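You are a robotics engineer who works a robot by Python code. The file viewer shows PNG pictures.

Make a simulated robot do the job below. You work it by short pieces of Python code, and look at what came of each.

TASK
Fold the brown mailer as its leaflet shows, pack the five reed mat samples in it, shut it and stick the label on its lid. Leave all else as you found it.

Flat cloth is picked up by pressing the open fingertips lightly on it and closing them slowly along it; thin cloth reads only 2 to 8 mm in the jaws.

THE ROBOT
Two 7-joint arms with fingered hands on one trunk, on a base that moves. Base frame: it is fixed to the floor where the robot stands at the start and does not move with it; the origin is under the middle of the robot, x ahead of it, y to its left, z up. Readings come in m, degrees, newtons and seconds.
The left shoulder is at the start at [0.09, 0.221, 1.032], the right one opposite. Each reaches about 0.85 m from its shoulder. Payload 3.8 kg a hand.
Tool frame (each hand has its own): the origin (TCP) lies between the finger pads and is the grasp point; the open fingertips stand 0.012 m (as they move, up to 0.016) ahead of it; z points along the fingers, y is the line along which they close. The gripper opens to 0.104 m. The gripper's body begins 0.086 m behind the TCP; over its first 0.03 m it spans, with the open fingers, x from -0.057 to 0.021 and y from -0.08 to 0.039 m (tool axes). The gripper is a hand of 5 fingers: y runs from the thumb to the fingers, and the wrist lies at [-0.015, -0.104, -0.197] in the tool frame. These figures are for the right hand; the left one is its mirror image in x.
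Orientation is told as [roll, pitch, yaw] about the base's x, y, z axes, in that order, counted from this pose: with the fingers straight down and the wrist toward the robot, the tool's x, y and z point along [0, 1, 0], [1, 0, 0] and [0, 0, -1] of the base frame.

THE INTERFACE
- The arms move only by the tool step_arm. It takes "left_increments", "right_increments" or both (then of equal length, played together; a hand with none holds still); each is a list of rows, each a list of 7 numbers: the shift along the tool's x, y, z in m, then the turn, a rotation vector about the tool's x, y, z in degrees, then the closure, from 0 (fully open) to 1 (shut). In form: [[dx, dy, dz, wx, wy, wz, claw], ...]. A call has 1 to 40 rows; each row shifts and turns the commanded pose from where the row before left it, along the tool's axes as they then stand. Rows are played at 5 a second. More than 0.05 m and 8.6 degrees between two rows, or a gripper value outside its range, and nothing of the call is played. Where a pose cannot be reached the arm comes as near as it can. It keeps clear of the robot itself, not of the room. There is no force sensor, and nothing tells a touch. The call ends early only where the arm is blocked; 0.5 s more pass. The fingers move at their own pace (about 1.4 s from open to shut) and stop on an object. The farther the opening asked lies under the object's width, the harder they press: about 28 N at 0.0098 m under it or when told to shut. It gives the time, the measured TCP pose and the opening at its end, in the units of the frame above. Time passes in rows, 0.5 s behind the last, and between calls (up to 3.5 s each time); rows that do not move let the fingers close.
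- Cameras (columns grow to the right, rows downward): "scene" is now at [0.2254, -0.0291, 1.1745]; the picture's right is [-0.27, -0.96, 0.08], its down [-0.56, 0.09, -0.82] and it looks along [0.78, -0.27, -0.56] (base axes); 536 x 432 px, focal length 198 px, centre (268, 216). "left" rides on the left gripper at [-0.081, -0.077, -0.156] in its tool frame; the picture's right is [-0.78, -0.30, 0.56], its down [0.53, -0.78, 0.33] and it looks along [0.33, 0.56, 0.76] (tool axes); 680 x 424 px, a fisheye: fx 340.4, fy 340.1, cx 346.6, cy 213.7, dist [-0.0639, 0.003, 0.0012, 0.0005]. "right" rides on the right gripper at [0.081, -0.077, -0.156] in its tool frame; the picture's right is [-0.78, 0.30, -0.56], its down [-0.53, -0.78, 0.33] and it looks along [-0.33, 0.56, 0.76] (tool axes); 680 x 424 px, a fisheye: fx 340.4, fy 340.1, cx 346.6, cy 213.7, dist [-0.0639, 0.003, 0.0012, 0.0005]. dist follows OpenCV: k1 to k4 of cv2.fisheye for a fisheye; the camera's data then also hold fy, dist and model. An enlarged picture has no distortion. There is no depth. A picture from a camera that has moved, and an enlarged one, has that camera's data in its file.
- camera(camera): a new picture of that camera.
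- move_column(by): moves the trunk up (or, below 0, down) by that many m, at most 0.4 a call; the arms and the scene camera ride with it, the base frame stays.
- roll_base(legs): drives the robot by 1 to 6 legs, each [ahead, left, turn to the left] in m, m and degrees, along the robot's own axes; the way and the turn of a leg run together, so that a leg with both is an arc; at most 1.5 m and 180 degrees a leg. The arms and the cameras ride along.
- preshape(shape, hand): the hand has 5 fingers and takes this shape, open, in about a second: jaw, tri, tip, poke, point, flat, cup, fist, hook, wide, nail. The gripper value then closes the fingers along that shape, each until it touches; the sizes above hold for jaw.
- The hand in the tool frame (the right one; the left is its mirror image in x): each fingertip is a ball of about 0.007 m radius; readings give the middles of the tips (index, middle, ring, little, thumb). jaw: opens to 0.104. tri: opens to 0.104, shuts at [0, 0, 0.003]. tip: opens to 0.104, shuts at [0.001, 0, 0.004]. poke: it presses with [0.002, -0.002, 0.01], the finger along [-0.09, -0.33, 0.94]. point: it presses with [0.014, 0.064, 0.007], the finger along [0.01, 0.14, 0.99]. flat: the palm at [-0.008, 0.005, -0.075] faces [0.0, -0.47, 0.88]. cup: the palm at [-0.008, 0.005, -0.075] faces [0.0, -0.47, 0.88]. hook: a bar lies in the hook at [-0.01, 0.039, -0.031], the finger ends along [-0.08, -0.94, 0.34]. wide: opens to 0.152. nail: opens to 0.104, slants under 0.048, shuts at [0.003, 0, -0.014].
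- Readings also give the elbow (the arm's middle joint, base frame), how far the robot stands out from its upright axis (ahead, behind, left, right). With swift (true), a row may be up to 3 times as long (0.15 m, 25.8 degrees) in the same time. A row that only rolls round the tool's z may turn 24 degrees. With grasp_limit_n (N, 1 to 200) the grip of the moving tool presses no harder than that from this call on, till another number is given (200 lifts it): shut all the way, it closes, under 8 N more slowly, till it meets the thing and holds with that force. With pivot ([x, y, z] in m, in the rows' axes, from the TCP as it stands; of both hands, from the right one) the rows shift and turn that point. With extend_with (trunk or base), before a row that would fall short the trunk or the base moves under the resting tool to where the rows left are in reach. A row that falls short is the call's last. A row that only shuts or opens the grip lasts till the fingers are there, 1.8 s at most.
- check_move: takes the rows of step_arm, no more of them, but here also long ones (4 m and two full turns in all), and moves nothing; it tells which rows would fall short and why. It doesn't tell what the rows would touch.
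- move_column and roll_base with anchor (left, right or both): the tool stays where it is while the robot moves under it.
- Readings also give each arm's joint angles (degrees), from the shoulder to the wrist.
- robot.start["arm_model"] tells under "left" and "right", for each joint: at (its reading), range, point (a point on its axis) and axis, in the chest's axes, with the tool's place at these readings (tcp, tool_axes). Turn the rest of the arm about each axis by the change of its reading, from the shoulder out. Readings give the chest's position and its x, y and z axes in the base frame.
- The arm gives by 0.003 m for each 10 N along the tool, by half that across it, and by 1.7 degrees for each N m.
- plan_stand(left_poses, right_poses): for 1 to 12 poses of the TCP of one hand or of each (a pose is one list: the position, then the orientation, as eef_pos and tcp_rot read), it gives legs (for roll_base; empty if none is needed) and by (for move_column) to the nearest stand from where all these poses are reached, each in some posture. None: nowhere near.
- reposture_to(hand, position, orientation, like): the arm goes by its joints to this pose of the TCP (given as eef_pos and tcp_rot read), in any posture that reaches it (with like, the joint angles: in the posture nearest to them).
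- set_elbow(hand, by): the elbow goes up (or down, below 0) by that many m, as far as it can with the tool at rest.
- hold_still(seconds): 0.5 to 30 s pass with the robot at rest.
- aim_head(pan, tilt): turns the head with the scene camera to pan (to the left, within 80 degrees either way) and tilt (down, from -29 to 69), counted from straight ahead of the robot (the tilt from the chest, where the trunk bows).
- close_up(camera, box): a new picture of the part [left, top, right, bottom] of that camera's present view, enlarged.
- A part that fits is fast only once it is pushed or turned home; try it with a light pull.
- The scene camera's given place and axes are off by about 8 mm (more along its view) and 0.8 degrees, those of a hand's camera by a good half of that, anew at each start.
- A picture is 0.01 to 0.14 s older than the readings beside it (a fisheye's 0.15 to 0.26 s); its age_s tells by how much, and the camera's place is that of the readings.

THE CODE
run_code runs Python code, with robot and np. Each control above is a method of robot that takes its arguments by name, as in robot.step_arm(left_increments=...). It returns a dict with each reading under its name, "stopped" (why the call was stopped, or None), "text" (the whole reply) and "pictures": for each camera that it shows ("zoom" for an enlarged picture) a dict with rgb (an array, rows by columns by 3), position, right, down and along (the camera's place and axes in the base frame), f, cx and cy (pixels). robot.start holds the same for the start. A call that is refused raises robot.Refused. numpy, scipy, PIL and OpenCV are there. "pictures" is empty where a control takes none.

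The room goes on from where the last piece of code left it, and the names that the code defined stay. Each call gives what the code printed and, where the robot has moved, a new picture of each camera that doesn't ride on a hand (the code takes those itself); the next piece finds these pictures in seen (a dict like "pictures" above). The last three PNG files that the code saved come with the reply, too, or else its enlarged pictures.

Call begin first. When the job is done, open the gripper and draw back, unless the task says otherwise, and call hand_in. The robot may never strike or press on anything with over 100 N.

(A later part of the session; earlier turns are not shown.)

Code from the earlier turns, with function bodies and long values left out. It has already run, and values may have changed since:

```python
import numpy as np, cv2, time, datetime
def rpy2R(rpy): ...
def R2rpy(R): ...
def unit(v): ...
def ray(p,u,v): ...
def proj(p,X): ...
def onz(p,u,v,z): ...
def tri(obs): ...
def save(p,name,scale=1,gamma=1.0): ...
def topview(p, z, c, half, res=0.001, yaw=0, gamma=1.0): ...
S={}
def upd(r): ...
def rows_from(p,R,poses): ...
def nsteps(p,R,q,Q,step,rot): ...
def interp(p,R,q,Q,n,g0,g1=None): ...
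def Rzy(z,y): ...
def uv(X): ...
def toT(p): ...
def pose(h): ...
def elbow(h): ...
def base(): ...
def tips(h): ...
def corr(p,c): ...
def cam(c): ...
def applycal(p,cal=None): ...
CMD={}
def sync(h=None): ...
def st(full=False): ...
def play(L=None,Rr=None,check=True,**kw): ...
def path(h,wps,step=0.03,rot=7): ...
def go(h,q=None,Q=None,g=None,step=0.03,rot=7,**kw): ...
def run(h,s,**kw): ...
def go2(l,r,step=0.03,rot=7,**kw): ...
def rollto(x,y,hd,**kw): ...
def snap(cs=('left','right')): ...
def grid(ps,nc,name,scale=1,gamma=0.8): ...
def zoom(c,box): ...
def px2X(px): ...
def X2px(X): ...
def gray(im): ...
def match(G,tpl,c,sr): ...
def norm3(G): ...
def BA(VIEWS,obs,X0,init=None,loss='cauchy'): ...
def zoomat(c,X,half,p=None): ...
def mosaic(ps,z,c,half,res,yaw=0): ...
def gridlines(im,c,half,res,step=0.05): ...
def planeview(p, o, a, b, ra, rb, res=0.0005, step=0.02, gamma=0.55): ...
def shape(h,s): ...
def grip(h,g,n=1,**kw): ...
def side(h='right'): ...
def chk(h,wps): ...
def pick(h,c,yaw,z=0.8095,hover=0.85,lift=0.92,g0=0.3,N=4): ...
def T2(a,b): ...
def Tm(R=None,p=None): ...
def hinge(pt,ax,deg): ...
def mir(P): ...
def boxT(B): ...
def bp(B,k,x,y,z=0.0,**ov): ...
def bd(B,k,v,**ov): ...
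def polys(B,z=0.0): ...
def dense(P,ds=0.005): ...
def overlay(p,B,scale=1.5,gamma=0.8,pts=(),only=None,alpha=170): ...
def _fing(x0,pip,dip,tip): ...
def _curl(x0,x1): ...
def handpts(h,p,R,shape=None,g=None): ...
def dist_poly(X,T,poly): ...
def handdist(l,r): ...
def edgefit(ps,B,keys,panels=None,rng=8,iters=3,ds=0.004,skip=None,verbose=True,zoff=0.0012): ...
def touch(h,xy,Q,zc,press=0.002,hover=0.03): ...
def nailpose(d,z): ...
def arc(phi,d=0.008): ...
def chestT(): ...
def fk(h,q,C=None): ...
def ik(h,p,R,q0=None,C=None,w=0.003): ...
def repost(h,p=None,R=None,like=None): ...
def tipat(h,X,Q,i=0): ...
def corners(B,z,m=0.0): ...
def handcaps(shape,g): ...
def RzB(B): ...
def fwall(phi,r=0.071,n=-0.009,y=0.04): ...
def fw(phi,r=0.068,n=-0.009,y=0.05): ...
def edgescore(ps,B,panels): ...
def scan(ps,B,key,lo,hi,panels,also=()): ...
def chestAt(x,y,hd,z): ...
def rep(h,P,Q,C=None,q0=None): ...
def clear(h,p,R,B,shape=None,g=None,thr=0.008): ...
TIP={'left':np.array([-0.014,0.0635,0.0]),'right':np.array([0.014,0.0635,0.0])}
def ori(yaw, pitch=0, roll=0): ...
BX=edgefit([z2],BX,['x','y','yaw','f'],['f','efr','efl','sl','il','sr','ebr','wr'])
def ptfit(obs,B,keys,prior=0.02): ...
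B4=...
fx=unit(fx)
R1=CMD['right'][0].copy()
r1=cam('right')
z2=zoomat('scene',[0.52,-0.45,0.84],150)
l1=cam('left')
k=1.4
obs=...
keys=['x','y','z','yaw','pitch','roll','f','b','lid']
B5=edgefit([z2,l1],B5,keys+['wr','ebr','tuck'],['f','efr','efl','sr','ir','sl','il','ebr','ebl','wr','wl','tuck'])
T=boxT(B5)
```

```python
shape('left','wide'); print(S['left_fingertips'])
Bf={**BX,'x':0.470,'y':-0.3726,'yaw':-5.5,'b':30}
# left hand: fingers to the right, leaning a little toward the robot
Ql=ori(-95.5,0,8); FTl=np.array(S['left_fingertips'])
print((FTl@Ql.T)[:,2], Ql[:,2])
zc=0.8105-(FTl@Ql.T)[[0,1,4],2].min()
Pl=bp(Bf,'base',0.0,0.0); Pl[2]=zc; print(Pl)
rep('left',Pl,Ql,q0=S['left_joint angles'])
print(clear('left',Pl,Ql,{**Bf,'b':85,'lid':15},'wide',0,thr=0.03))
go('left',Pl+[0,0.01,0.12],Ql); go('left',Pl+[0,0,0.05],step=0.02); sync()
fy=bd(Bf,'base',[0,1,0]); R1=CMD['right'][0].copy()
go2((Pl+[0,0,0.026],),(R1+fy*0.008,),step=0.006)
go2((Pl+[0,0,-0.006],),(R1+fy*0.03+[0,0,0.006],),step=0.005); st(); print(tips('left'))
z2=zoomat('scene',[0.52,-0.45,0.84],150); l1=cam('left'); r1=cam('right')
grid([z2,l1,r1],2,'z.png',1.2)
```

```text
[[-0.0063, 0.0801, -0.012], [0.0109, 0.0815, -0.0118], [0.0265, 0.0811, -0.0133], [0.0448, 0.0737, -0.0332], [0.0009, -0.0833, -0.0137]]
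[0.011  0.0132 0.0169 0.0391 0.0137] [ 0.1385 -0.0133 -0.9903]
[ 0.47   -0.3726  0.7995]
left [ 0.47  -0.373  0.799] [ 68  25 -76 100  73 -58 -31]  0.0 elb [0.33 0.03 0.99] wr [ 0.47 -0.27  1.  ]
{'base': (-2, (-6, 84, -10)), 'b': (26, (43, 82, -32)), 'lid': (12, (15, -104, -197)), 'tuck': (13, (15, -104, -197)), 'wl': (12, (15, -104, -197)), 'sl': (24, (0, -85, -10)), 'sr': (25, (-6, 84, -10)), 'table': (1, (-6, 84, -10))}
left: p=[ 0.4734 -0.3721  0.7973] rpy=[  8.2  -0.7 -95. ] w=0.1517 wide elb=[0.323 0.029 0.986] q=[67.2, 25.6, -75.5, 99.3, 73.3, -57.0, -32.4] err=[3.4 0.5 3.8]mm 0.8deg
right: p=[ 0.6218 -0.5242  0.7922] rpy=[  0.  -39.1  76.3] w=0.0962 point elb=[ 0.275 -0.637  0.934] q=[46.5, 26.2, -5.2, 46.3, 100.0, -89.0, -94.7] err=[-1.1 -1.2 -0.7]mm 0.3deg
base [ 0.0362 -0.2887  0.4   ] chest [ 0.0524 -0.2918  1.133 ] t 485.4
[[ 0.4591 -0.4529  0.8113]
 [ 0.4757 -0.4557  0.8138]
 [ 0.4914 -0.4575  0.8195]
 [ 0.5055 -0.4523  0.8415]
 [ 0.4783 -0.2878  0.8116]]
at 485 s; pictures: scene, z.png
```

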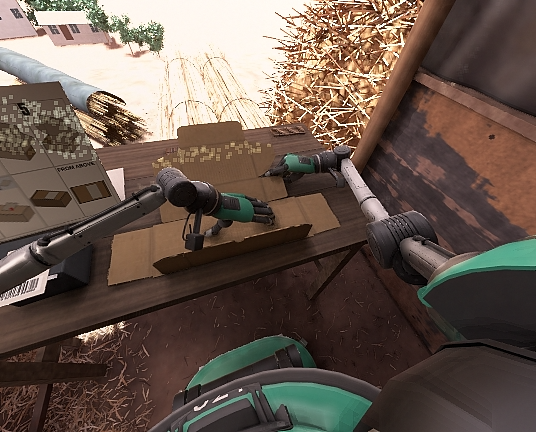

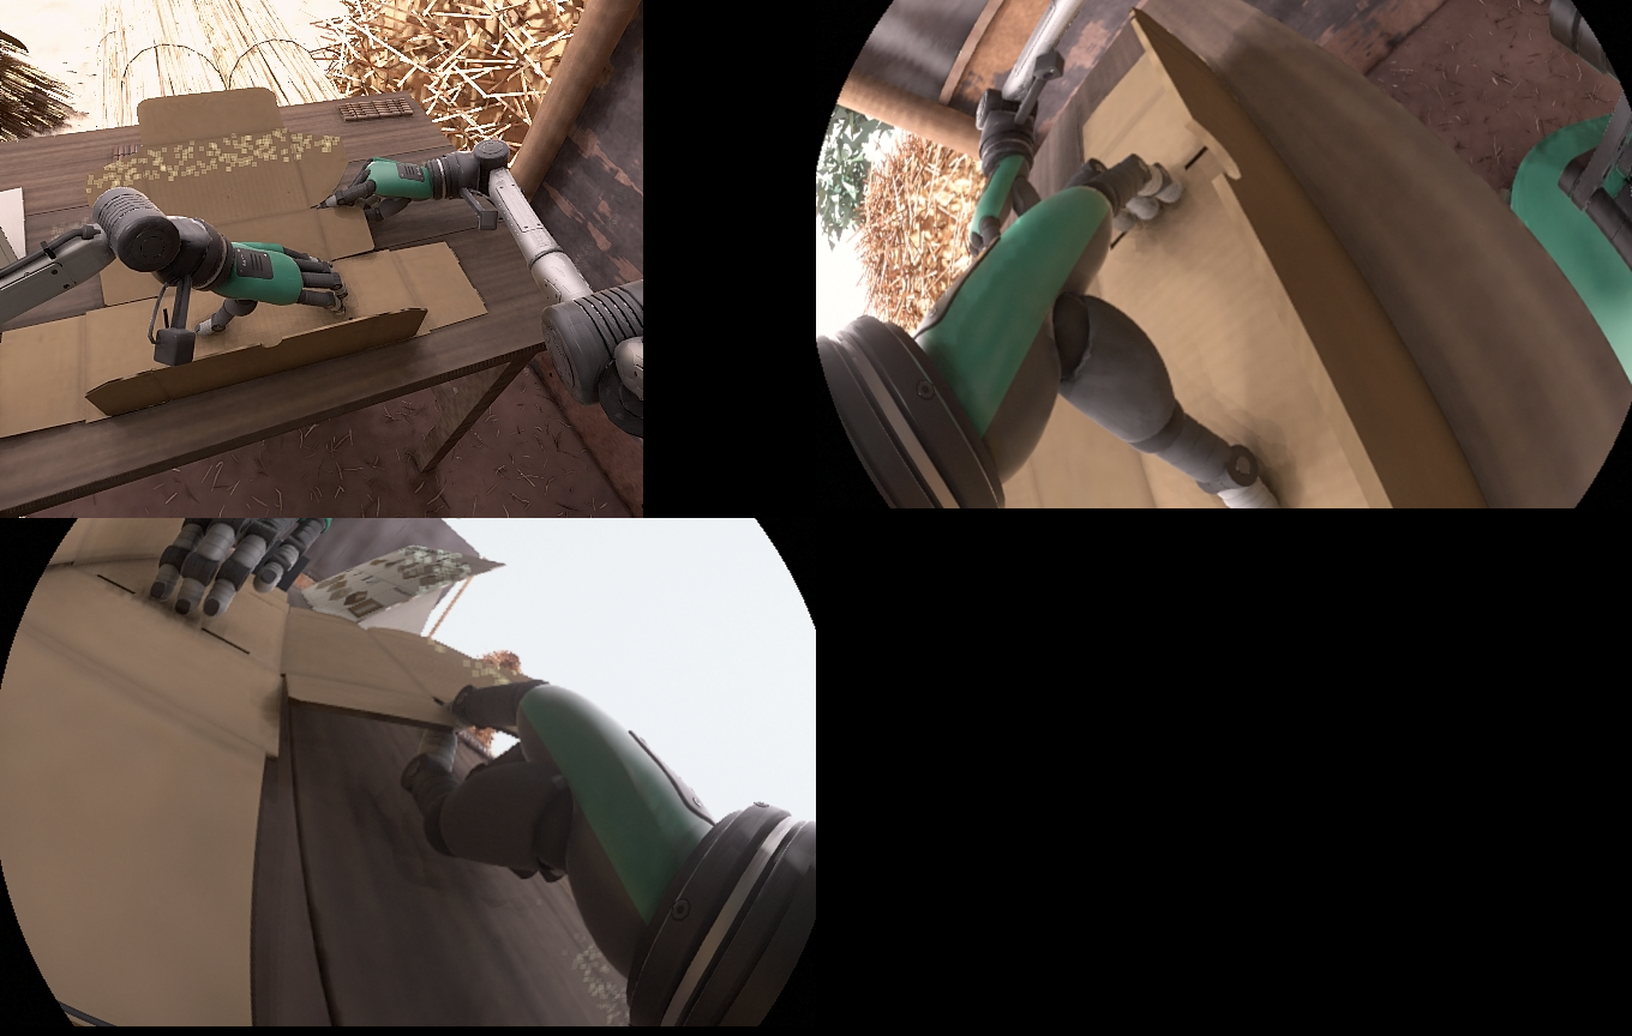

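```python
k=1.2
obs=[(z2,'efl',-0.134,0.177,(86/k,395/k)),(z2,'efr',-0.134,-0.177,(427/k,310/k)),(z2,'ir',-0.063,-0.286,(486/k,310/k)),(z2,'ir',0.063,-0.286,(443/k,243/k)),(z2,'wr',0.253,-0.178,(338/k,136/k)),(z2,'lid',0.2855,-0.104,(283/k,129/k)),(z2,'lid',0.2855,0.104,(139/k,146/k)),(z2,'ebr',0.077,-0.177,(374/k,249/k)),(z2,'sl',0.0705,0.199,(86/k,311/k))]
B6=ptfit(obs,{**Bf,'y':-0.35,'b':28},['x','y','yaw','b','lid'])
B6=edgefit([z2,l1],B6,['x','y','yaw','f','b','lid','wr','ebr','tuck'],['f','efr','efl','sr','ir','sl','il','ebr','wr','wl','tuck'])
T=boxT(B6); print('tip in wall frame',(np.linalg.inv(T['b'])@[*tips('right')[0],1])[:3]); print(clear('right',*pose('right'),B6))
print((np.linalg.inv(T['base'])@np.c_[tips('left'),np.ones(5)].T).T[:,:3])
save(overlay(z2,B6,2,pts=tips('right')),'z.png')
```

```text
ptfit {'x': 0.472, 'y': -0.356, 'yaw': -0.6, 'b': 31.0, 'lid': -7.7} [-0.7 -2.6 -1.3 -4.   0.5  1.  -0.5  0.7  1.7  2.9  2.8 -1.5 -1.8  1.  -2.2  1.2  2.   4.7]
fit {'x': 0.4738, 'y': -0.3556, 'yaw': -1.2, 'f': 85.0, 'b': 29.4, 'lid': -12.5, 'wr': 8.7, 'ebr': 27.3, 'tuck': 16.7} inl 0.66 765
tip in wall frame [ 0.1511 -0.1176 -0.0168]
{'b': (0, (14, 64, -7)), 'lid': (6, (14, 64, -7)), 'wr': (-7, (14, 65, -14)), 'ebr': (0, (14, 65, -14))}
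[[-0.0126 -0.0976  0.0098]
 [ 0.004  -0.1001  0.0123]
 [ 0.0198 -0.1014  0.018 ]
 [ 0.0338 -0.096   0.04  ]
 [ 0.0031  0.0679  0.0101]]
at 485 s; pictures: z.png
```

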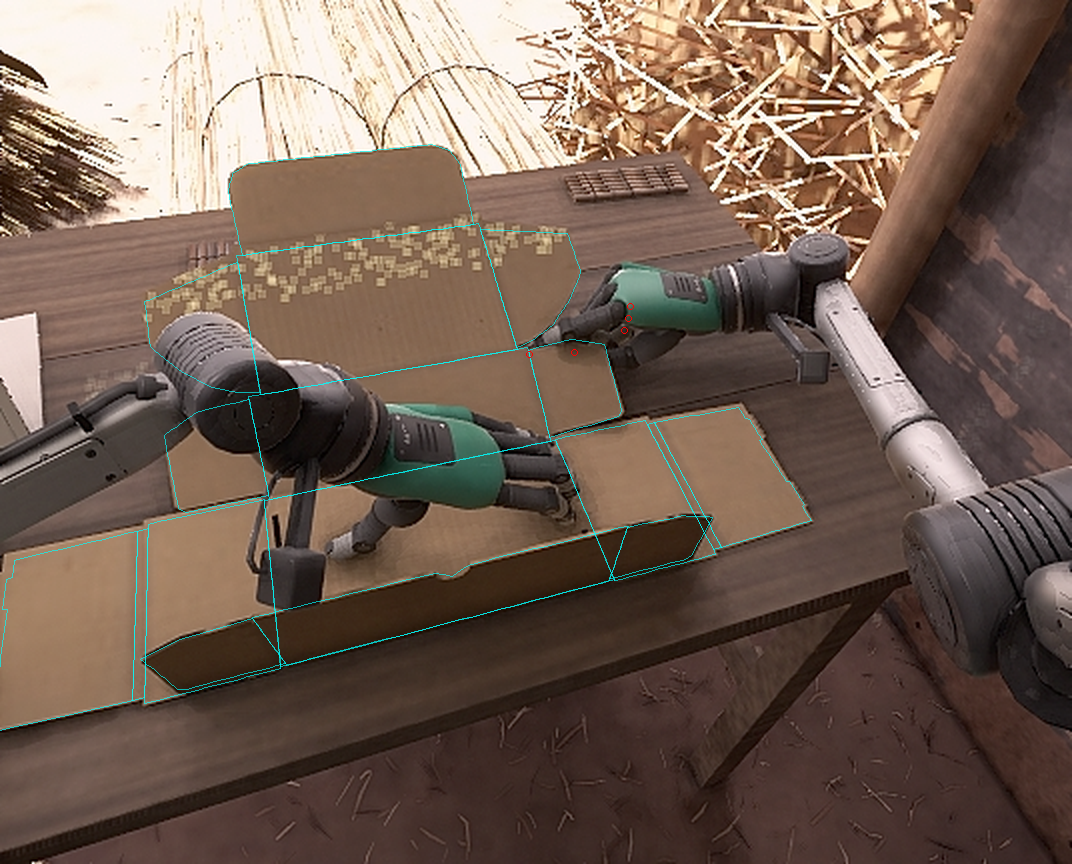

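```python
go('left',CMD['left'][0]+[0,0,-0.002])
X0=tips('right')[0]
Qr=ori(84,48,0); X1=X0+bd(B6,'base',[0.002,0.038,0.012])
print(clear('right',X1-Qr@TIP['right'],Qr,{**B6,'b':48,'lid':0,'wr':10,'ebr':10}))
rep('right',X1-Qr@TIP['right'],Qr,q0=S['right_joint angles'])
go('right',X1-Qr@TIP['right'],Qr,step=0.005,rot=2); st(); print(tips('right')[0])
z2=zoomat('scene',[0.54,-0.42,0.87],130); r1=cam('right')
grid([z2,r1],2,'z.png',1.4)
```

```text
{'wr': (7, (13, 57, -41)), 'table': (-5, (-15, -104, -197))}
right [ 0.631 -0.48   0.795] [  66   19  -16   11  107  -98 -113]  0.001 elb [ 0.34 -0.6   1.  ] wr [ 0.62 -0.7   0.85]
left: p=[ 0.4729 -0.3711  0.7951] rpy=[  8.1  -0.3 -95. ] w=0.1519 wide elb=[0.325 0.03  0.985] q=[67.2, 25.4, -75.7, 99.2, 73.0, -57.1, -32.2] err=[2.9 1.5 3.6]mm 0.6deg
right: p=[ 0.6305 -0.4851  0.7938] rpy=[  0.3 -47.2  82.8] w=0.0 point elb=[ 0.338 -0.603  0.995] q=[65.1, 19.1, -8.2, 12.3, 99.5, -97.9, -111.6] err=[-0.6 -5.  -0.9]mm 1.3deg
base [ 0.0362 -0.2887  0.4   ] chest [ 0.0525 -0.2918  1.133 ] t 488.4
[ 0.6229 -0.4407  0.8405]
at 488 s; pictures: scene, z.png
```

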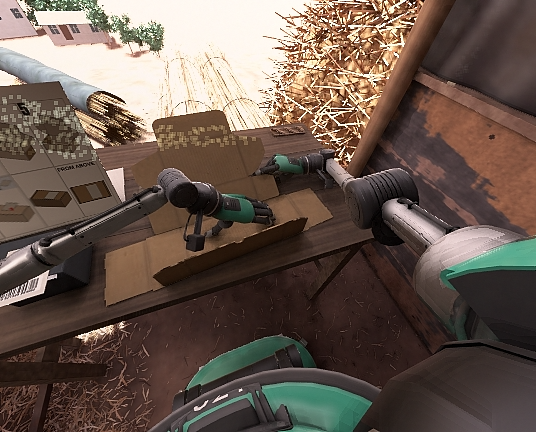

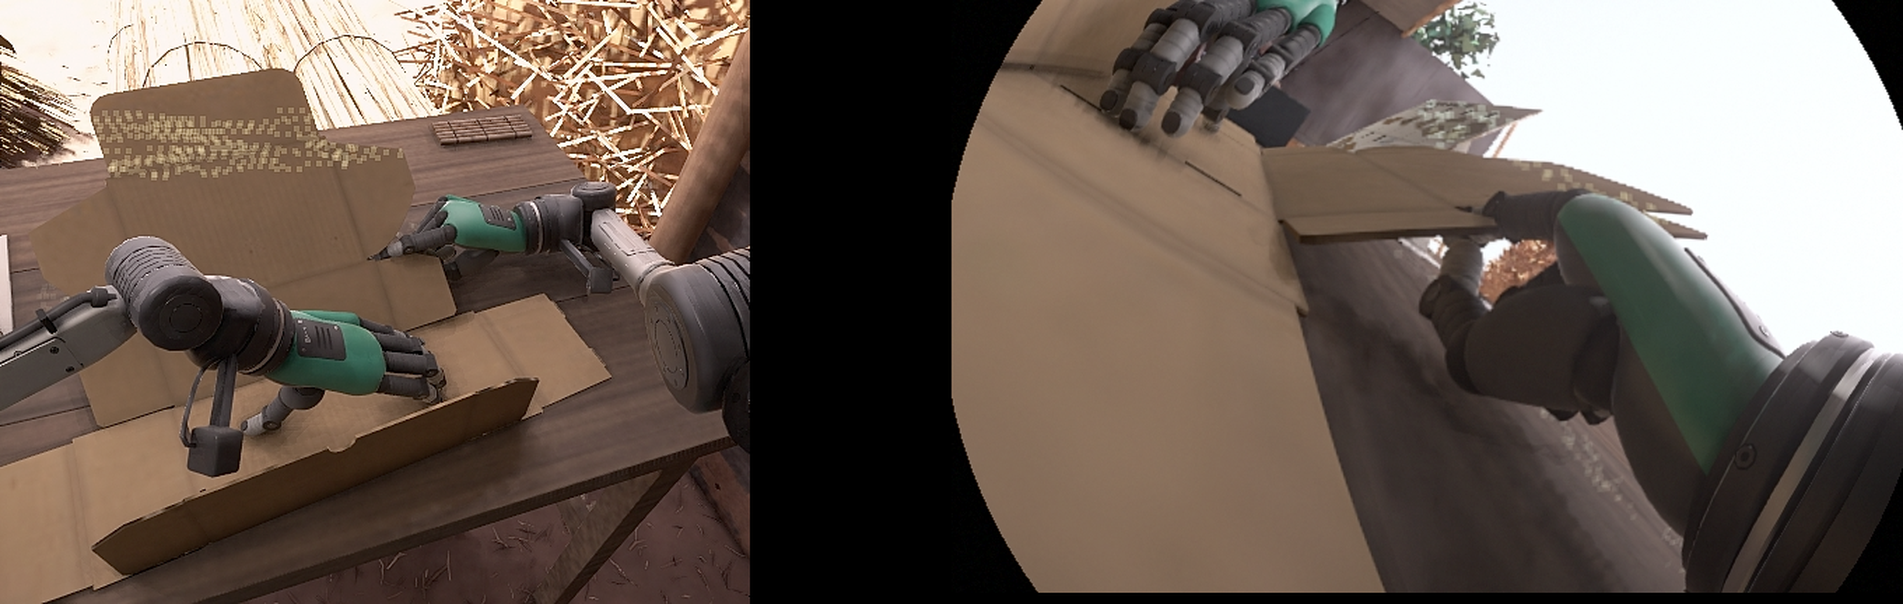

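```python
c0={h:CMD[h] for h in CMD}
go('right',CMD['right'][0]+[0,-0.005,0.004],ori(84,42,0),step=0.004,rot=2)
rollto(0.09,-0.29,0,anchor='both'); st()
go('left',c0['left'][0],c0['left'][1],step=0.003); st()
z2=zoomat('scene',[0.54,-0.38,0.87],170); r1=cam('right'); l1=cam('left')
grid([z2,r1,l1],2,'z.png',1.3)
```

```text
left: p=[ 0.4708 -0.3743  0.7954] rpy=[  8.1  -0.5 -95.6] w=0.1518 wide elb=[0.366 0.044 0.976] q=[64.6, 29.0, -77.5, 110.6, 66.1, -57.4, -23.4] err=[0. 0. 0.]mm 0.0deg
right: p=[ 0.628  -0.4903  0.7989] rpy=[  0.6 -40.6  82.5] w=0.0959 point elb=[ 0.295 -0.64   0.905] q=[37.4, 26.4, -5.0, 61.2, 103.3, -90.9, -90.1] err=[0. 0. 0.]mm 0.0deg
base [ 0.0888 -0.2892  0.5   ] chest [ 0.1063 -0.2931  1.1322] t 491.6
left: p=[ 0.4705 -0.3738  0.7953] rpy=[  8.1  -0.3 -95.6] w=0.1519 wide elb=[0.366 0.044 0.976] q=[64.6, 29.0, -77.5, 110.6, 66.1, -57.6, -23.4] err=[ 0.5 -1.2  3.8]mm 0.2deg
right: p=[ 0.6298 -0.4903  0.7967] rpy=[  0.5 -40.6  82.5] w=0.0959 point elb=[ 0.298 -0.641  0.908] q=[37.4, 26.3, -5.1, 61.0, 103.1, -90.8, -90.1] err=[ 1.9  0.1 -2.2]mm 0.1deg
base [ 0.0887 -0.2892  0.5   ] chest [ 0.1061 -0.2935  1.1322] t 492.4
at 492 s; pictures: scene, z.png
```

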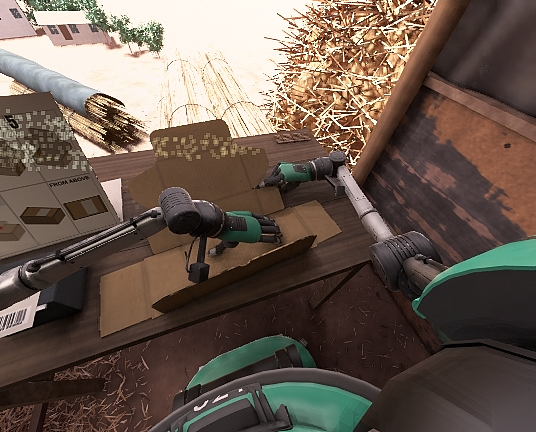

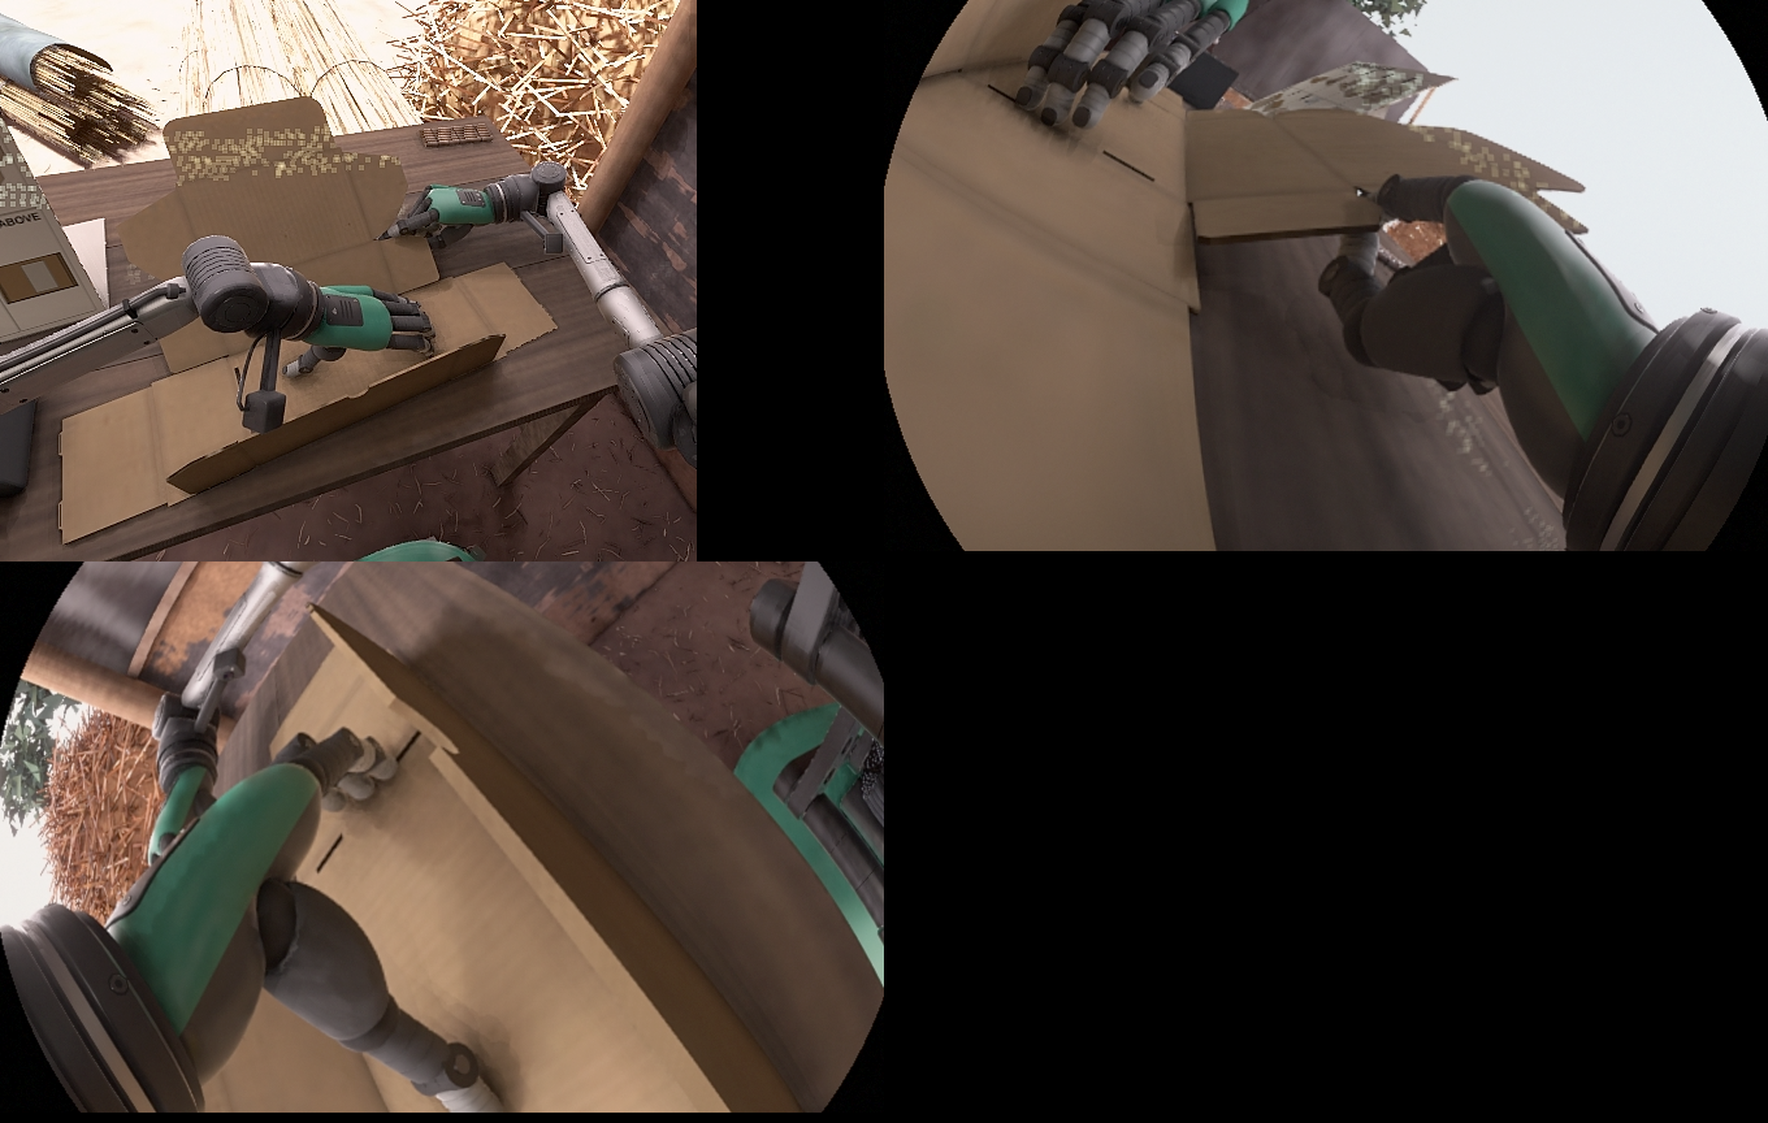

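```python
k=1.3
obs=[(z2,'efl',-0.134,0.177,(167/k,480/k)),(z2,'efr',-0.134,-0.177,(504/k,336/k)),(z2,'ir',-0.063,-0.286,(557/k,328/k)),(z2,'ir',0.063,-0.286,(505/k,263/k)),(z2,'wr',0.253,-0.178,(398/k,156/k)),(z2,'il',0.063,0.286,(63/k,419/k)),(z2,'il',-0.063,0.286,(64/k,543/k)),(z2,'sl',0.0705,0.199,(152/k,381/k)),(z2,'ebl',0.077,0.177,(172/k,371/k)),(z2,'b',0.152,-0.113,(378/k,239/k)),
(r1,'base',0.0365,-0.109,((1128-884)/k,166/k)),(r1,'b',0.152,-0.11,((1355-884)/k,188/k)),(r1,'ebr',0.134,-0.177,((1378-884)/k,228/k)),(r1,'wr',0.253,-0.178,((1586-884)/k,231/k))]
B7=ptfit(obs,{**B6,'yaw':8,'b':40,'lid':0,'tuck':0},['x','y','yaw','b','lid','ebr','wr','f'])
B7=edgefit([z2,r1],B7,['x','y','yaw','f','b','lid','wr','ebr','tuck'],['f','efr','efl','sr','ir','sl','il','ebr','wr','wl','tuck'])
T=boxT(B7); tw=(np.linalg.inv(T['b'])@[*tips('right')[0],1])[:3]; print('tip in wall frame',tw); print(clear('right',*pose('right'),B7))
print((np.linalg.inv(T['base'])@np.c_[tips('left'),np.ones(5)].T).T[:,:3])
for b,yaw,pit in[(50,88,40),(60,94,38),(70,100,35),(80,104,32),(90,106,30)]:
    Qr=ori(yaw,pit); Bq={**B7,'b':b,'lid':0,'ebr':0,'wr':0,'tuck':0}; P=bp(Bq,'b',tw[0],tw[1]+0.002,-0.009)-Qr@TIP['right']
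    rep('right',P,Qr,q0=S['right_joint angles']); print('  ',b,clear('right',P,Qr,Bq),clear('left',*pose('left'),Bq,thr=0.02))
grid([overlay(z2,B7,1.4),overlay(r1,B7,1.4)],2,'z.png',1,1)
```

```text
ptfit {'x': 0.4674, 'y': -0.3442, 'yaw': 6.9, 'b': 36.7, 'lid': -5.8, 'ebr': 8.0, 'wr': 8.5, 'f': 87.8} [-1.2  0.   1.1 -0.5 -0.5 -0.9 -1.2 -0.5 -0.6  1.   1.6  0.3  0.6 -0.5  0.2  1.  -1.1 -1.   0.3  0.1 -0.1  0.6 -0.2  0.1 -1.1 -0.1  0.5 -0.1]
fit {'x': 0.4674, 'y': -0.344, 'yaw': 7.0, 'f': 88.4, 'b': 38.7, 'lid': -6.0, 'wr': 4.5, 'ebr': 7.8, 'tuck': 2.6} inl 0.74 990
tip in wall frame [ 0.1494 -0.1159 -0.0186]
{'b': (3, (14, 65, -14)), 'wr': (-3, (14, 63, -21)), 'ebr': (-1, (14, 63, -21))}
[[-0.0271 -0.1093  0.0079]
 [-0.0107 -0.1128  0.009 ]
 [ 0.0061 -0.1172  0.0153]
 [ 0.0207 -0.1141  0.0373]
 [ 0.016   0.0509  0.0083]]
right [ 0.62  -0.49   0.816] [ 41  33 -16  62 113 -90 -91]  0.0 elb [ 0.3  -0.67  0.93] wr [ 0.63 -0.7   0.9 ]
   50 {'b': (-2, (14, 64, -7)), 'lid': (4, (14, 64, 0)), 'wr': (-9, (14, 65, -14)), 'ebr': (-9, (19, 16, -33))} {'base': (-6, (0, -85, -10)), 'sr': (-3, (11, 84, -8)), 'table': (-3, (0, -85, -10))}
right [ 0.615 -0.492  0.827] [ 46  35 -24  59 117 -94 -92]  0.0 elb [ 0.32 -0.67  0.95] wr [ 0.64 -0.69  0.92]
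   60 {'b': (-1, (14, 64, -7)), 'lid': (4, (14, 64, 0)), 'wr': (-9, (14, 63, -21)), 'ebr': (-6, (19, 34, -27))} {'base': (-6, (0, -85, -10)), 'sr': (-3, (11, 84, -8)), 'table': (-3, (0, -85, -10))}
right [ 0.609 -0.493  0.837] [ 52  37 -32  58 119 -97 -93]  0.0 elb [ 0.33 -0.68  0.96] wr [ 0.66 -0.69  0.94]
   70 {'b': (0, (14, 64, -7)), 'lid': (4, (14, 64, 0)), 'wr': (-9, (12, 49, -52)), 'ebr': (-1, (19, 34, -27))} {'base': (-6, (0, -85, -10)), 'sr': (-3, (11, 84, -8)), 'table': (-3, (0, -85, -10))}
right [ 0.599 -0.495  0.845] [ 55  40 -36  61 120 -98 -93]  0.0 elb [ 0.33 -0.69  0.98] wr [ 0.66 -0.68  0.96]
   80 {'b': (0, (14, 64, 0)), 'lid': (4, (14, 64, 0)), 'wr': (-2, (13, 57, -41)), 'ebr': (0, (14, 64, 0))} {'base': (-6, (0, -85, -10)), 'sr': (-3, (11, 84, -8)), 'table': (-3, (0, -85, -10))}
right [ 0.588 -0.496  0.85 ] [ 54  42 -38  65 121 -98 -92]  0.0 elb [ 0.33 -0.7   0.98] wr [ 0.65 -0.67  0.97]
   90 {'b': (0, (14, 64, 0)), 'lid': (4, (14, 64, 0)), 'wr': (0, (14, 65, -14)), 'ebr': (0, (14, 64, 0))} {'base': (-6, (0, -85, -10)), 'lid': (4, (15, -104, -197)), 'tuck': (9, (15, -104, -197)), 'wl': (10, (15, -104, -197)), 'sr': (-3, (11, 84, -8)), 'table': (-3, (0, -85, -10))}
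at 492 s; pictures: z.png
```

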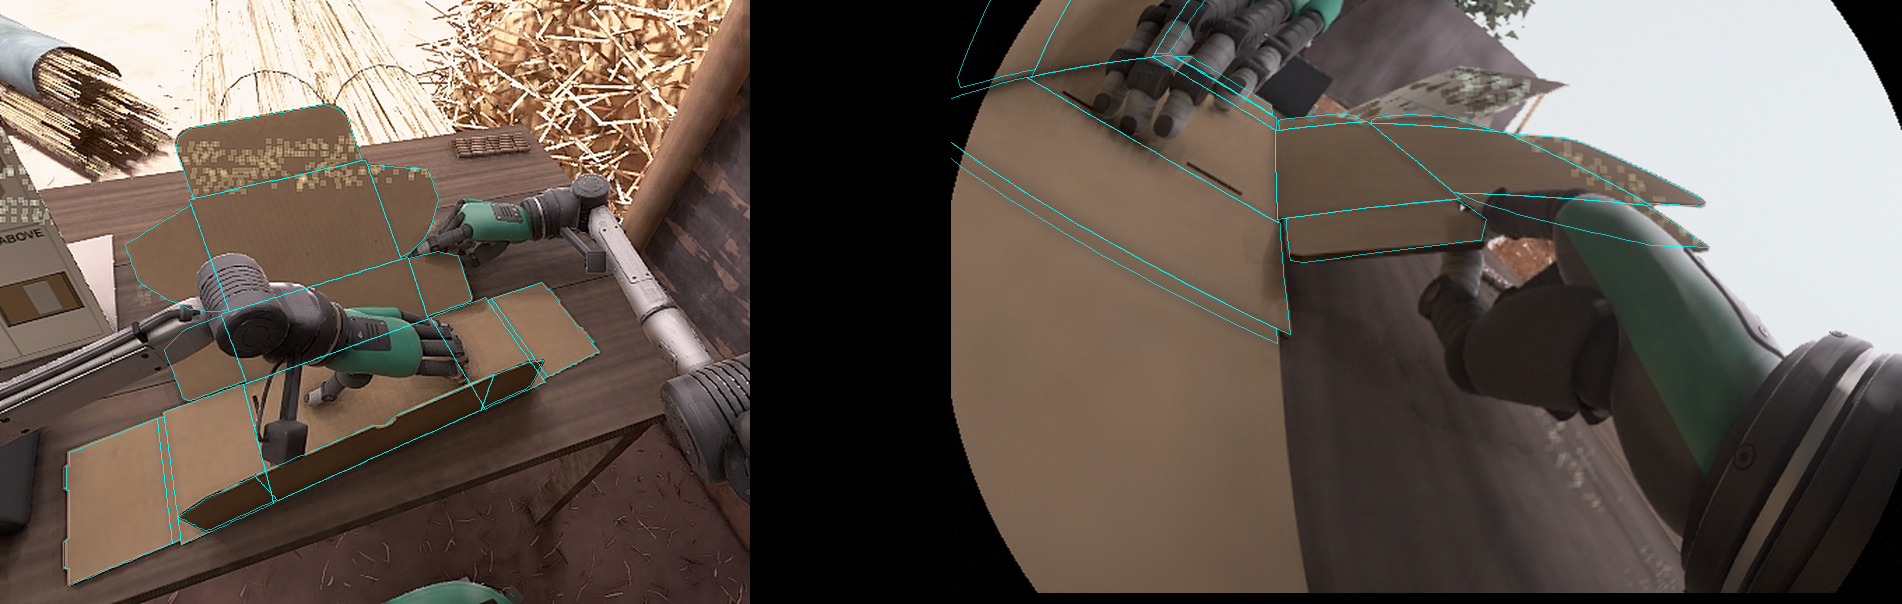

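```python
go('left',CMD['left'][0]+[0,0,-0.002]); 
def bw(b,yaw,pit,x,y,n,B=None):
    Qr=ori(yaw,pit); return (bp({**(B or B7),'b':b},'b',x,y,n)-Qr@TIP['right'],Qr,0.0)
sync('right')
seq=[bw(b,np.interp(b,[39,80],[83,106]),np.interp(b,[39,80],[40.5,32]),np.interp(b,[39,80],[0.149,0.147]),np.interp(b,[39,60,80],[-0.116,-0.115,-0.111]),np.interp(b,[39,75],[-0.0186,-0.0098])) for b in np.arange(41,71,2.4)]
print(seq[0][0]-CMD['right'][0])
run('right',seq); st()
z2=zoomat('scene',[0.52,-0.38,0.90],170); r1=cam('right')
B8={**B7,'b':70,'lid':-3}
for rng in(12,7): B8=edgefit([z2,r1],B8,['x','y','yaw','b','lid','wr','ebr','tuck'],['f','efr','efl','sr','ir','sl','il','ebr','wr','wl','tuck'],rng=rng)
print((np.linalg.inv(boxT(B8)['b'])@[*tips('right')[0],1])[:3])
grid([overlay(z2,B8,1.4),overlay(r1,B8,1.4)],2,'z.png',1,1)
```

```text
[ 0.001  -0.0012  0.0022]
left: p=[ 0.4712 -0.3729  0.7969] rpy=[  8.3  -0.5 -95.2] w=0.1519 wide elb=[0.366 0.047 0.976] q=[64.5, 29.3, -77.2, 111.0, 65.9, -57.3, -23.1] err=[ 1.2 -0.3  7.4]mm 0.6deg
right: p=[ 0.6093 -0.494   0.8347] rpy=[ -0.2 -34.1 100.1] w=0.0 point elb=[ 0.332 -0.643  0.941] q=[47.9, 27.7, -12.1, 58.0, 100.9, -105.4, -90.3] err=[-1.  -1.7 -0.6]mm 0.3deg
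base [ 0.0887 -0.2892  0.5   ] chest [ 0.106  -0.2933  1.1322] t 496.2
fit {'x': 0.4672, 'y': -0.3422, 'yaw': 8.0, 'b': 66.0, 'lid': 0.9, 'wr': 4.9, 'ebr': 13.6, 'tuck': -1.7} inl 0.5 1019
fit {'x': 0.4672, 'y': -0.342, 'yaw': 8.0, 'b': 66.5, 'lid': 0.0, 'wr': 4.7, 'ebr': 13.1, 'tuck': -1.1} inl 0.61 873
[ 0.1452 -0.1182 -0.0062]
at 496 s; pictures: scene, z.png
```

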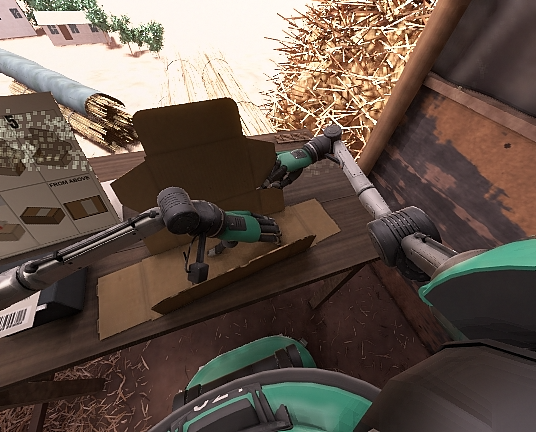

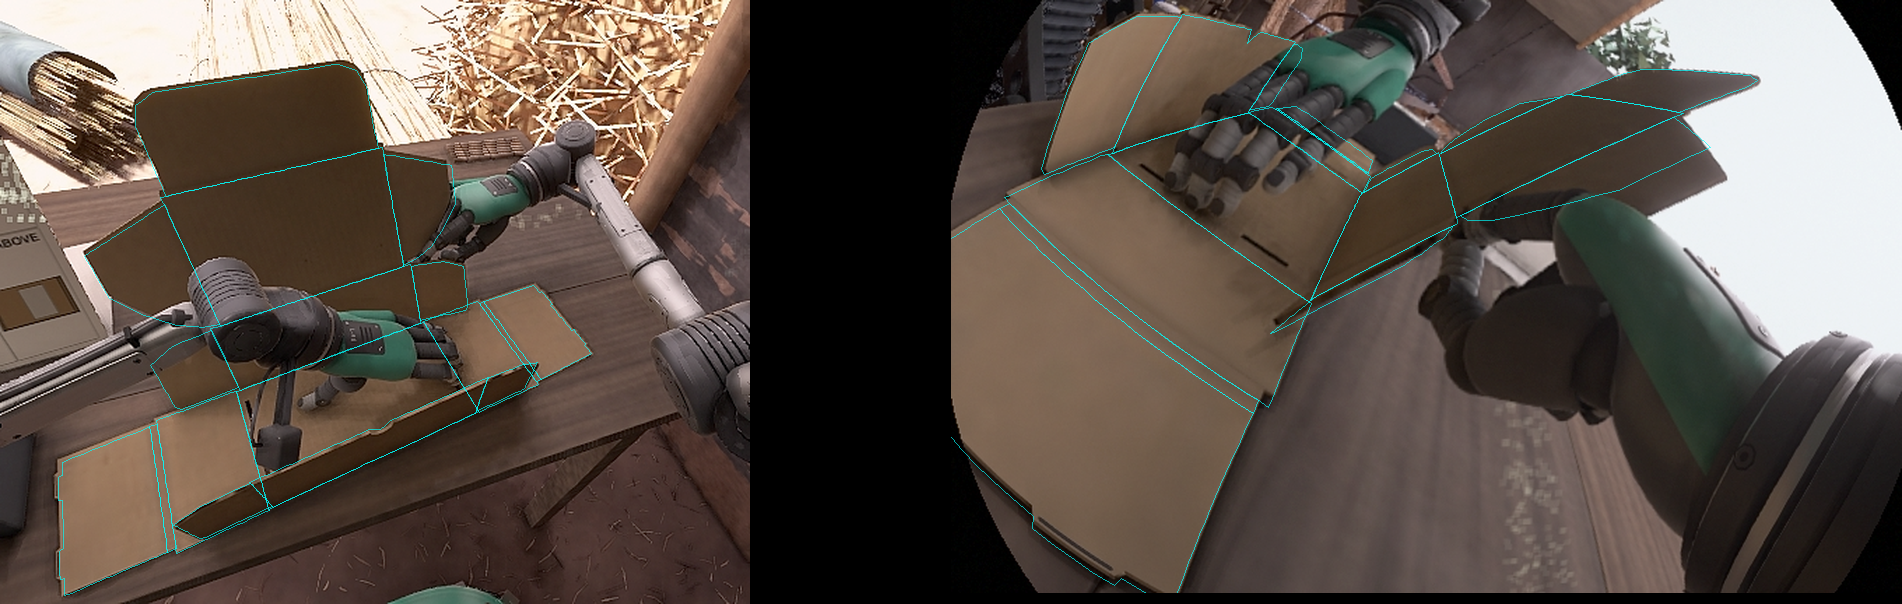

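```python
seq=[bw(b,np.interp(b,[68,80],[101,110]),np.interp(b,[68,80],[34,30]),np.interp(b,[68,85],[0.145,0.143]),np.interp(b,[68,76,88],[-0.117,-0.112,-0.095]),np.interp(b,[68,78],[-0.0075,-0.009]),B8) for b in np.arange(69,88.1,1.9)]
run('right',seq); st()
z1=zoomat('scene',[0.52,-0.38,0.90],170)
B9={**B8,'b':87,'lid':0,'wr':0,'ebr':3}
for rng in(12,7): B9=edgefit([z1],B9,['x','y','yaw','b'],['f','efr','efl','sr','ir','sl','il','ebr','wr','wl','tuck'],rng=rng)
run('right',[bw(b,110,30,0.143,np.interp(b,[45,85],[-0.105,-0.095]),-0.009,B9) for b in np.arange(84,54,-4)])
go('right',CMD['right'][0]+bd(B9,'base',[0.012,-0.03,-0.005]),step=0.006); go('right',CMD['right'][0]+bd(B9,'base',[0.0,-0.10,0.0]),ori(95,30),step=0.015); st()
z2=zoomat('scene',[0.52,-0.38,0.90],170); r1=cam('right')
B10=scan([z2,r1],B9,'b',20,70,['ebr','wr','wl','tuck'])
B10=edgefit([z2,r1],B10,['x','y','yaw','b','lid','wr','ebr','tuck'],['f','efr','efl','sr','ir','sl','il','ebr','wr','wl','tuck'],rng=10)
grid([overlay(z1,B9,1.2),overlay(z2,B10,1.2),overlay(r1,B10,1.2)],2,'z.png',1,1)
```

```text
left: p=[ 0.4714 -0.3723  0.7949] rpy=[  8.1  -0.7 -95.2] w=0.1519 wide elb=[0.366 0.047 0.978] q=[64.3, 29.4, -77.4, 111.0, 65.9, -57.2, -23.2] err=[1.4 0.3 5.4]mm 0.7deg
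right: p=[ 0.5944 -0.4743  0.8434] rpy=[ -0.4 -30.  109.8] w=0.0962 point elb=[ 0.341 -0.648  0.955] q=[51.9, 29.8, -23.1, 60.4, 104.9, -107.1, -91.4] err=[ 1.9 -2.6  0.5]mm 0.5deg
base [ 0.0887 -0.2892  0.5   ] chest [ 0.106  -0.2934  1.1324] t 498.9
fit {'x': 0.4622, 'y': -0.3306, 'yaw': 12.3, 'b': 86.8} inl 0.65 513
fit {'x': 0.4622, 'y': -0.3304, 'yaw': 12.3, 'b': 86.8} inl 0.72 468
CHECK: right hand would fall short: row 1, 3, 5, 7 (row 1: the arm is stretched; short by 0.008 m and 1.0 degrees; the last pose is in reach with the trunk moved by -0.1 m; with extend_with the robot looks for a place from which the rows are in reach)
right fingertips at the last pose, as now bent (base frame): [[0.832, -0.076, 0.853], [0.906, -0.13, 0.867], [0.921, -0.125, 0.87], [0.931, -0.119, 0.875], [0.854, -0.11, 0.86]]
Traceback (most recent call last):
  File "code77", line 8, in <module>
    go('right',CMD['right'][0]+bd(B9,'base',[0.012,-0.03,-0.005]),step=0.006); go('right',CMD['right'][0]+bd(B9,'base',[0.0,-0.10,0.0]),ori(95,30),step=0.015); st()
                                                                               ~~^^^^^^^^^^^^^^^^^^^^^^^^^^^^^^^^^^^^^^^^^^^^^^^^^^^^^^^^^^^^^^^^^^^^^^^^^^^^^
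RuntimeError: not reachable
at 503 s; pictures: scene, 739_zoom.png
```

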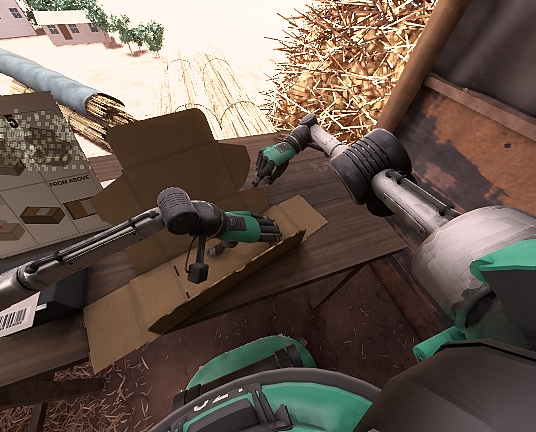

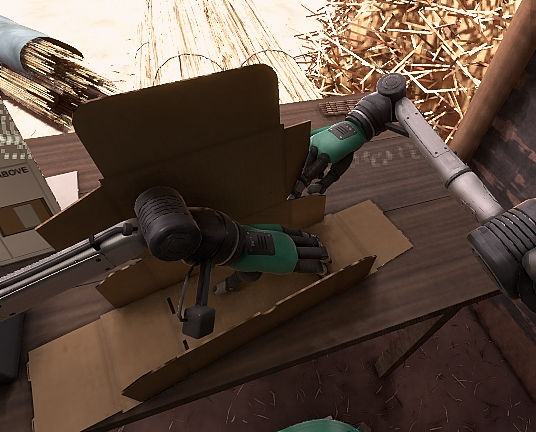

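```python
go('right',CMD['right'][0]+[-0.005,-0.05,0.0],ori(90,30),step=0.012,rot=5)
go('right',[0.56,-0.66,0.86],ori(70,25),step=0.02); st()
z2=zoomat('scene',[0.52,-0.30,0.87],180); r1=cam('right')
z3=zoomat('scene',[0.45,-0.03,0.81],60)
grid([z2,r1,z3],2,'z.png',1.3)
```

```text
CHECK: right hand would fall short: row 1, 2, 3, 4, 5 (row 1: joint 4 at its end (1 is at the shoulder); short by 0.004 m and 2.0 degrees; another posture of the arm reaches the last pose; with extend_with the robot looks for a place from which the rows are in reach)
right fingertips at the last pose, as now bent (base frame): [[0.787, -0.047, 0.853], [0.856, -0.108, 0.868], [0.871, -0.104, 0.87], [0.881, -0.099, 0.875], [0.806, -0.083, 0.861]]
Traceback (most recent call last):
  File "code78", line 2, in <module>
    go('right',CMD['right'][0]+[-0.005,-0.05,0.0],ori(90,30),step=0.012,rot=5)
    ~~^^^^^^^^^^^^^^^^^^^^^^^^^^^^^^^^^^^^^^^^^^^^^^^^^^^^^^^^^^^^^^^^^^^^^^^^
RuntimeError: not reachable
at 503 s; pictures: scene
```

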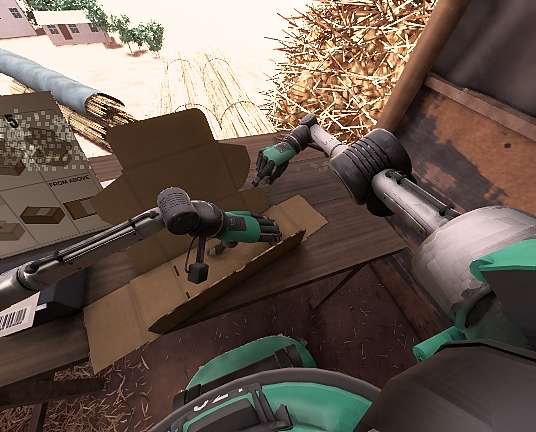

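```python
st(); sync('right')
p,R=CMD['right']; sh=fk('right',S['right_joint angles'])[1][1]; print(sh, tips('right')[0])
for d,Q in[([-0.01,-0.03,0.0],R),([-0.02,-0.03,0.02],R),([0,-0.02,0.03],R),([-0.01,-0.05,0.02],ori(95,25)),([-0.03,-0.07,0.02],R)]:
    s=path('right',[(p+d,Q)],0.01,3); print(d,robot.check_move(right_increments=rows_from(p,R,s))['text'].split('\n')[0][:150])
```

```text
left: p=[ 0.4717 -0.3724  0.7938] rpy=[  8.2  -0.7 -95.4] w=0.1517 wide elb=[0.366 0.047 0.976] q=[64.3, 29.4, -77.3, 110.8, 66.0, -57.0, -23.4] err=[1.7 0.2 4.3]mm 0.6deg
right: p=[ 0.6453 -0.4782  0.8237] rpy=[ -0.1 -30.2 110.1] w=0.0001 point elb=[ 0.422 -0.571  1.045] q=[78.4, 15.2, -32.7, 7.7, 95.0, -111.4, -116.9] err=[-4.1  0.7  3. ]mm 0.2deg
base [ 0.0887 -0.2892  0.5   ] chest [ 0.1051 -0.2942  1.1311] t 503.2
[ 0.1457 -0.5151  1.1248] [ 0.6132 -0.432   0.856 ]
[-0.01, -0.03, 0.0] every row is in reach
[-0.02, -0.03, 0.02] right hand would fall short: row 3, 4 (row 3: joint 4, 6 at its end (1 is at the shoulder); short by 0.009 m and 0.0 degrees; another posture of the a
[0, -0.02, 0.03] every row is in reach
[-0.01, -0.05, 0.02] right hand would fall short: row 1, 2, 3, 4, 5, 6 (row 1: joint 4 at its end (1 is at the shoulder); short by 0.004 m and 1.0 degrees; another posture
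[-0.03, -0.07, 0.02] every row is in reach
at 503 s; pictures: scene
```

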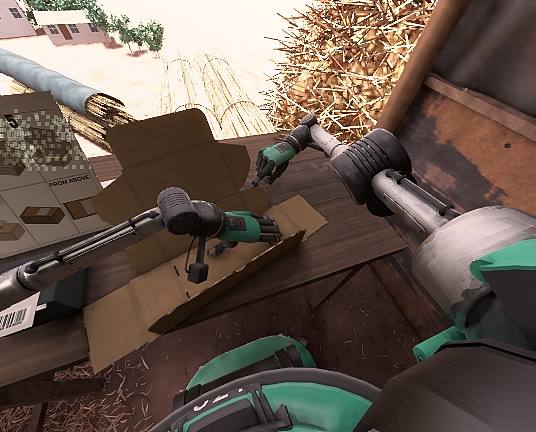

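```python
go('right',p+[-0.03,-0.07,0.02],step=0.01); st()
go('right',[0.56,-0.64,0.87],ori(70,25),step=0.02); st()
z2=zoomat('scene',[0.52,-0.30,0.87],180); r1=cam('right')
z3=zoomat('scene',[0.45,-0.03,0.81],60)
grid([z2,r1,z3],2,'z.png',1.3)
```

```text
left: p=[ 0.4711 -0.3725  0.7946] rpy=[  8.2  -0.8 -95.5] w=0.1517 wide elb=[0.366 0.047 0.976] q=[64.3, 29.4, -77.3, 110.7, 66.1, -56.9, -23.7] err=[1.1 0.1 5.1]mm 0.7deg
right: p=[ 0.6175 -0.5488  0.842 ] rpy=[  0.  -30.2 110.1] w=0.096 point elb=[ 0.382 -0.644  1.011] q=[67.3, 30.1, -32.0, 32.2, 104.6, -115.4, -107.4] err=[ 2.2 -0.6 -1.7]mm 0.1deg
base [ 0.0887 -0.2892  0.5   ] chest [ 0.105  -0.2931  1.133 ] t 506.0
left: p=[ 0.4709 -0.3726  0.7946] rpy=[  8.2  -0.8 -95.7] w=0.1504 wide elb=[0.368 0.05  0.979] q=[64.2, 29.3, -77.3, 110.5, 66.3, -56.8, -24.0] err=[ 0.9 -0.   5.1]mm 0.7deg
right: p=[ 0.5611 -0.6405  0.8697] rpy=[ -0.2 -24.8  70. ] w=0.096 point elb=[ 0.189 -0.772  0.996] q=[14.1, 62.5, 0.6, 87.1, 122.0, -76.4, -78.0] err=[ 1.1 -0.5 -0.3]mm 0.3deg
base [ 0.0887 -0.2892  0.5   ] chest [ 0.1043 -0.2914  1.1331] t 507.7
at 508 s; pictures: scene, z.png
```

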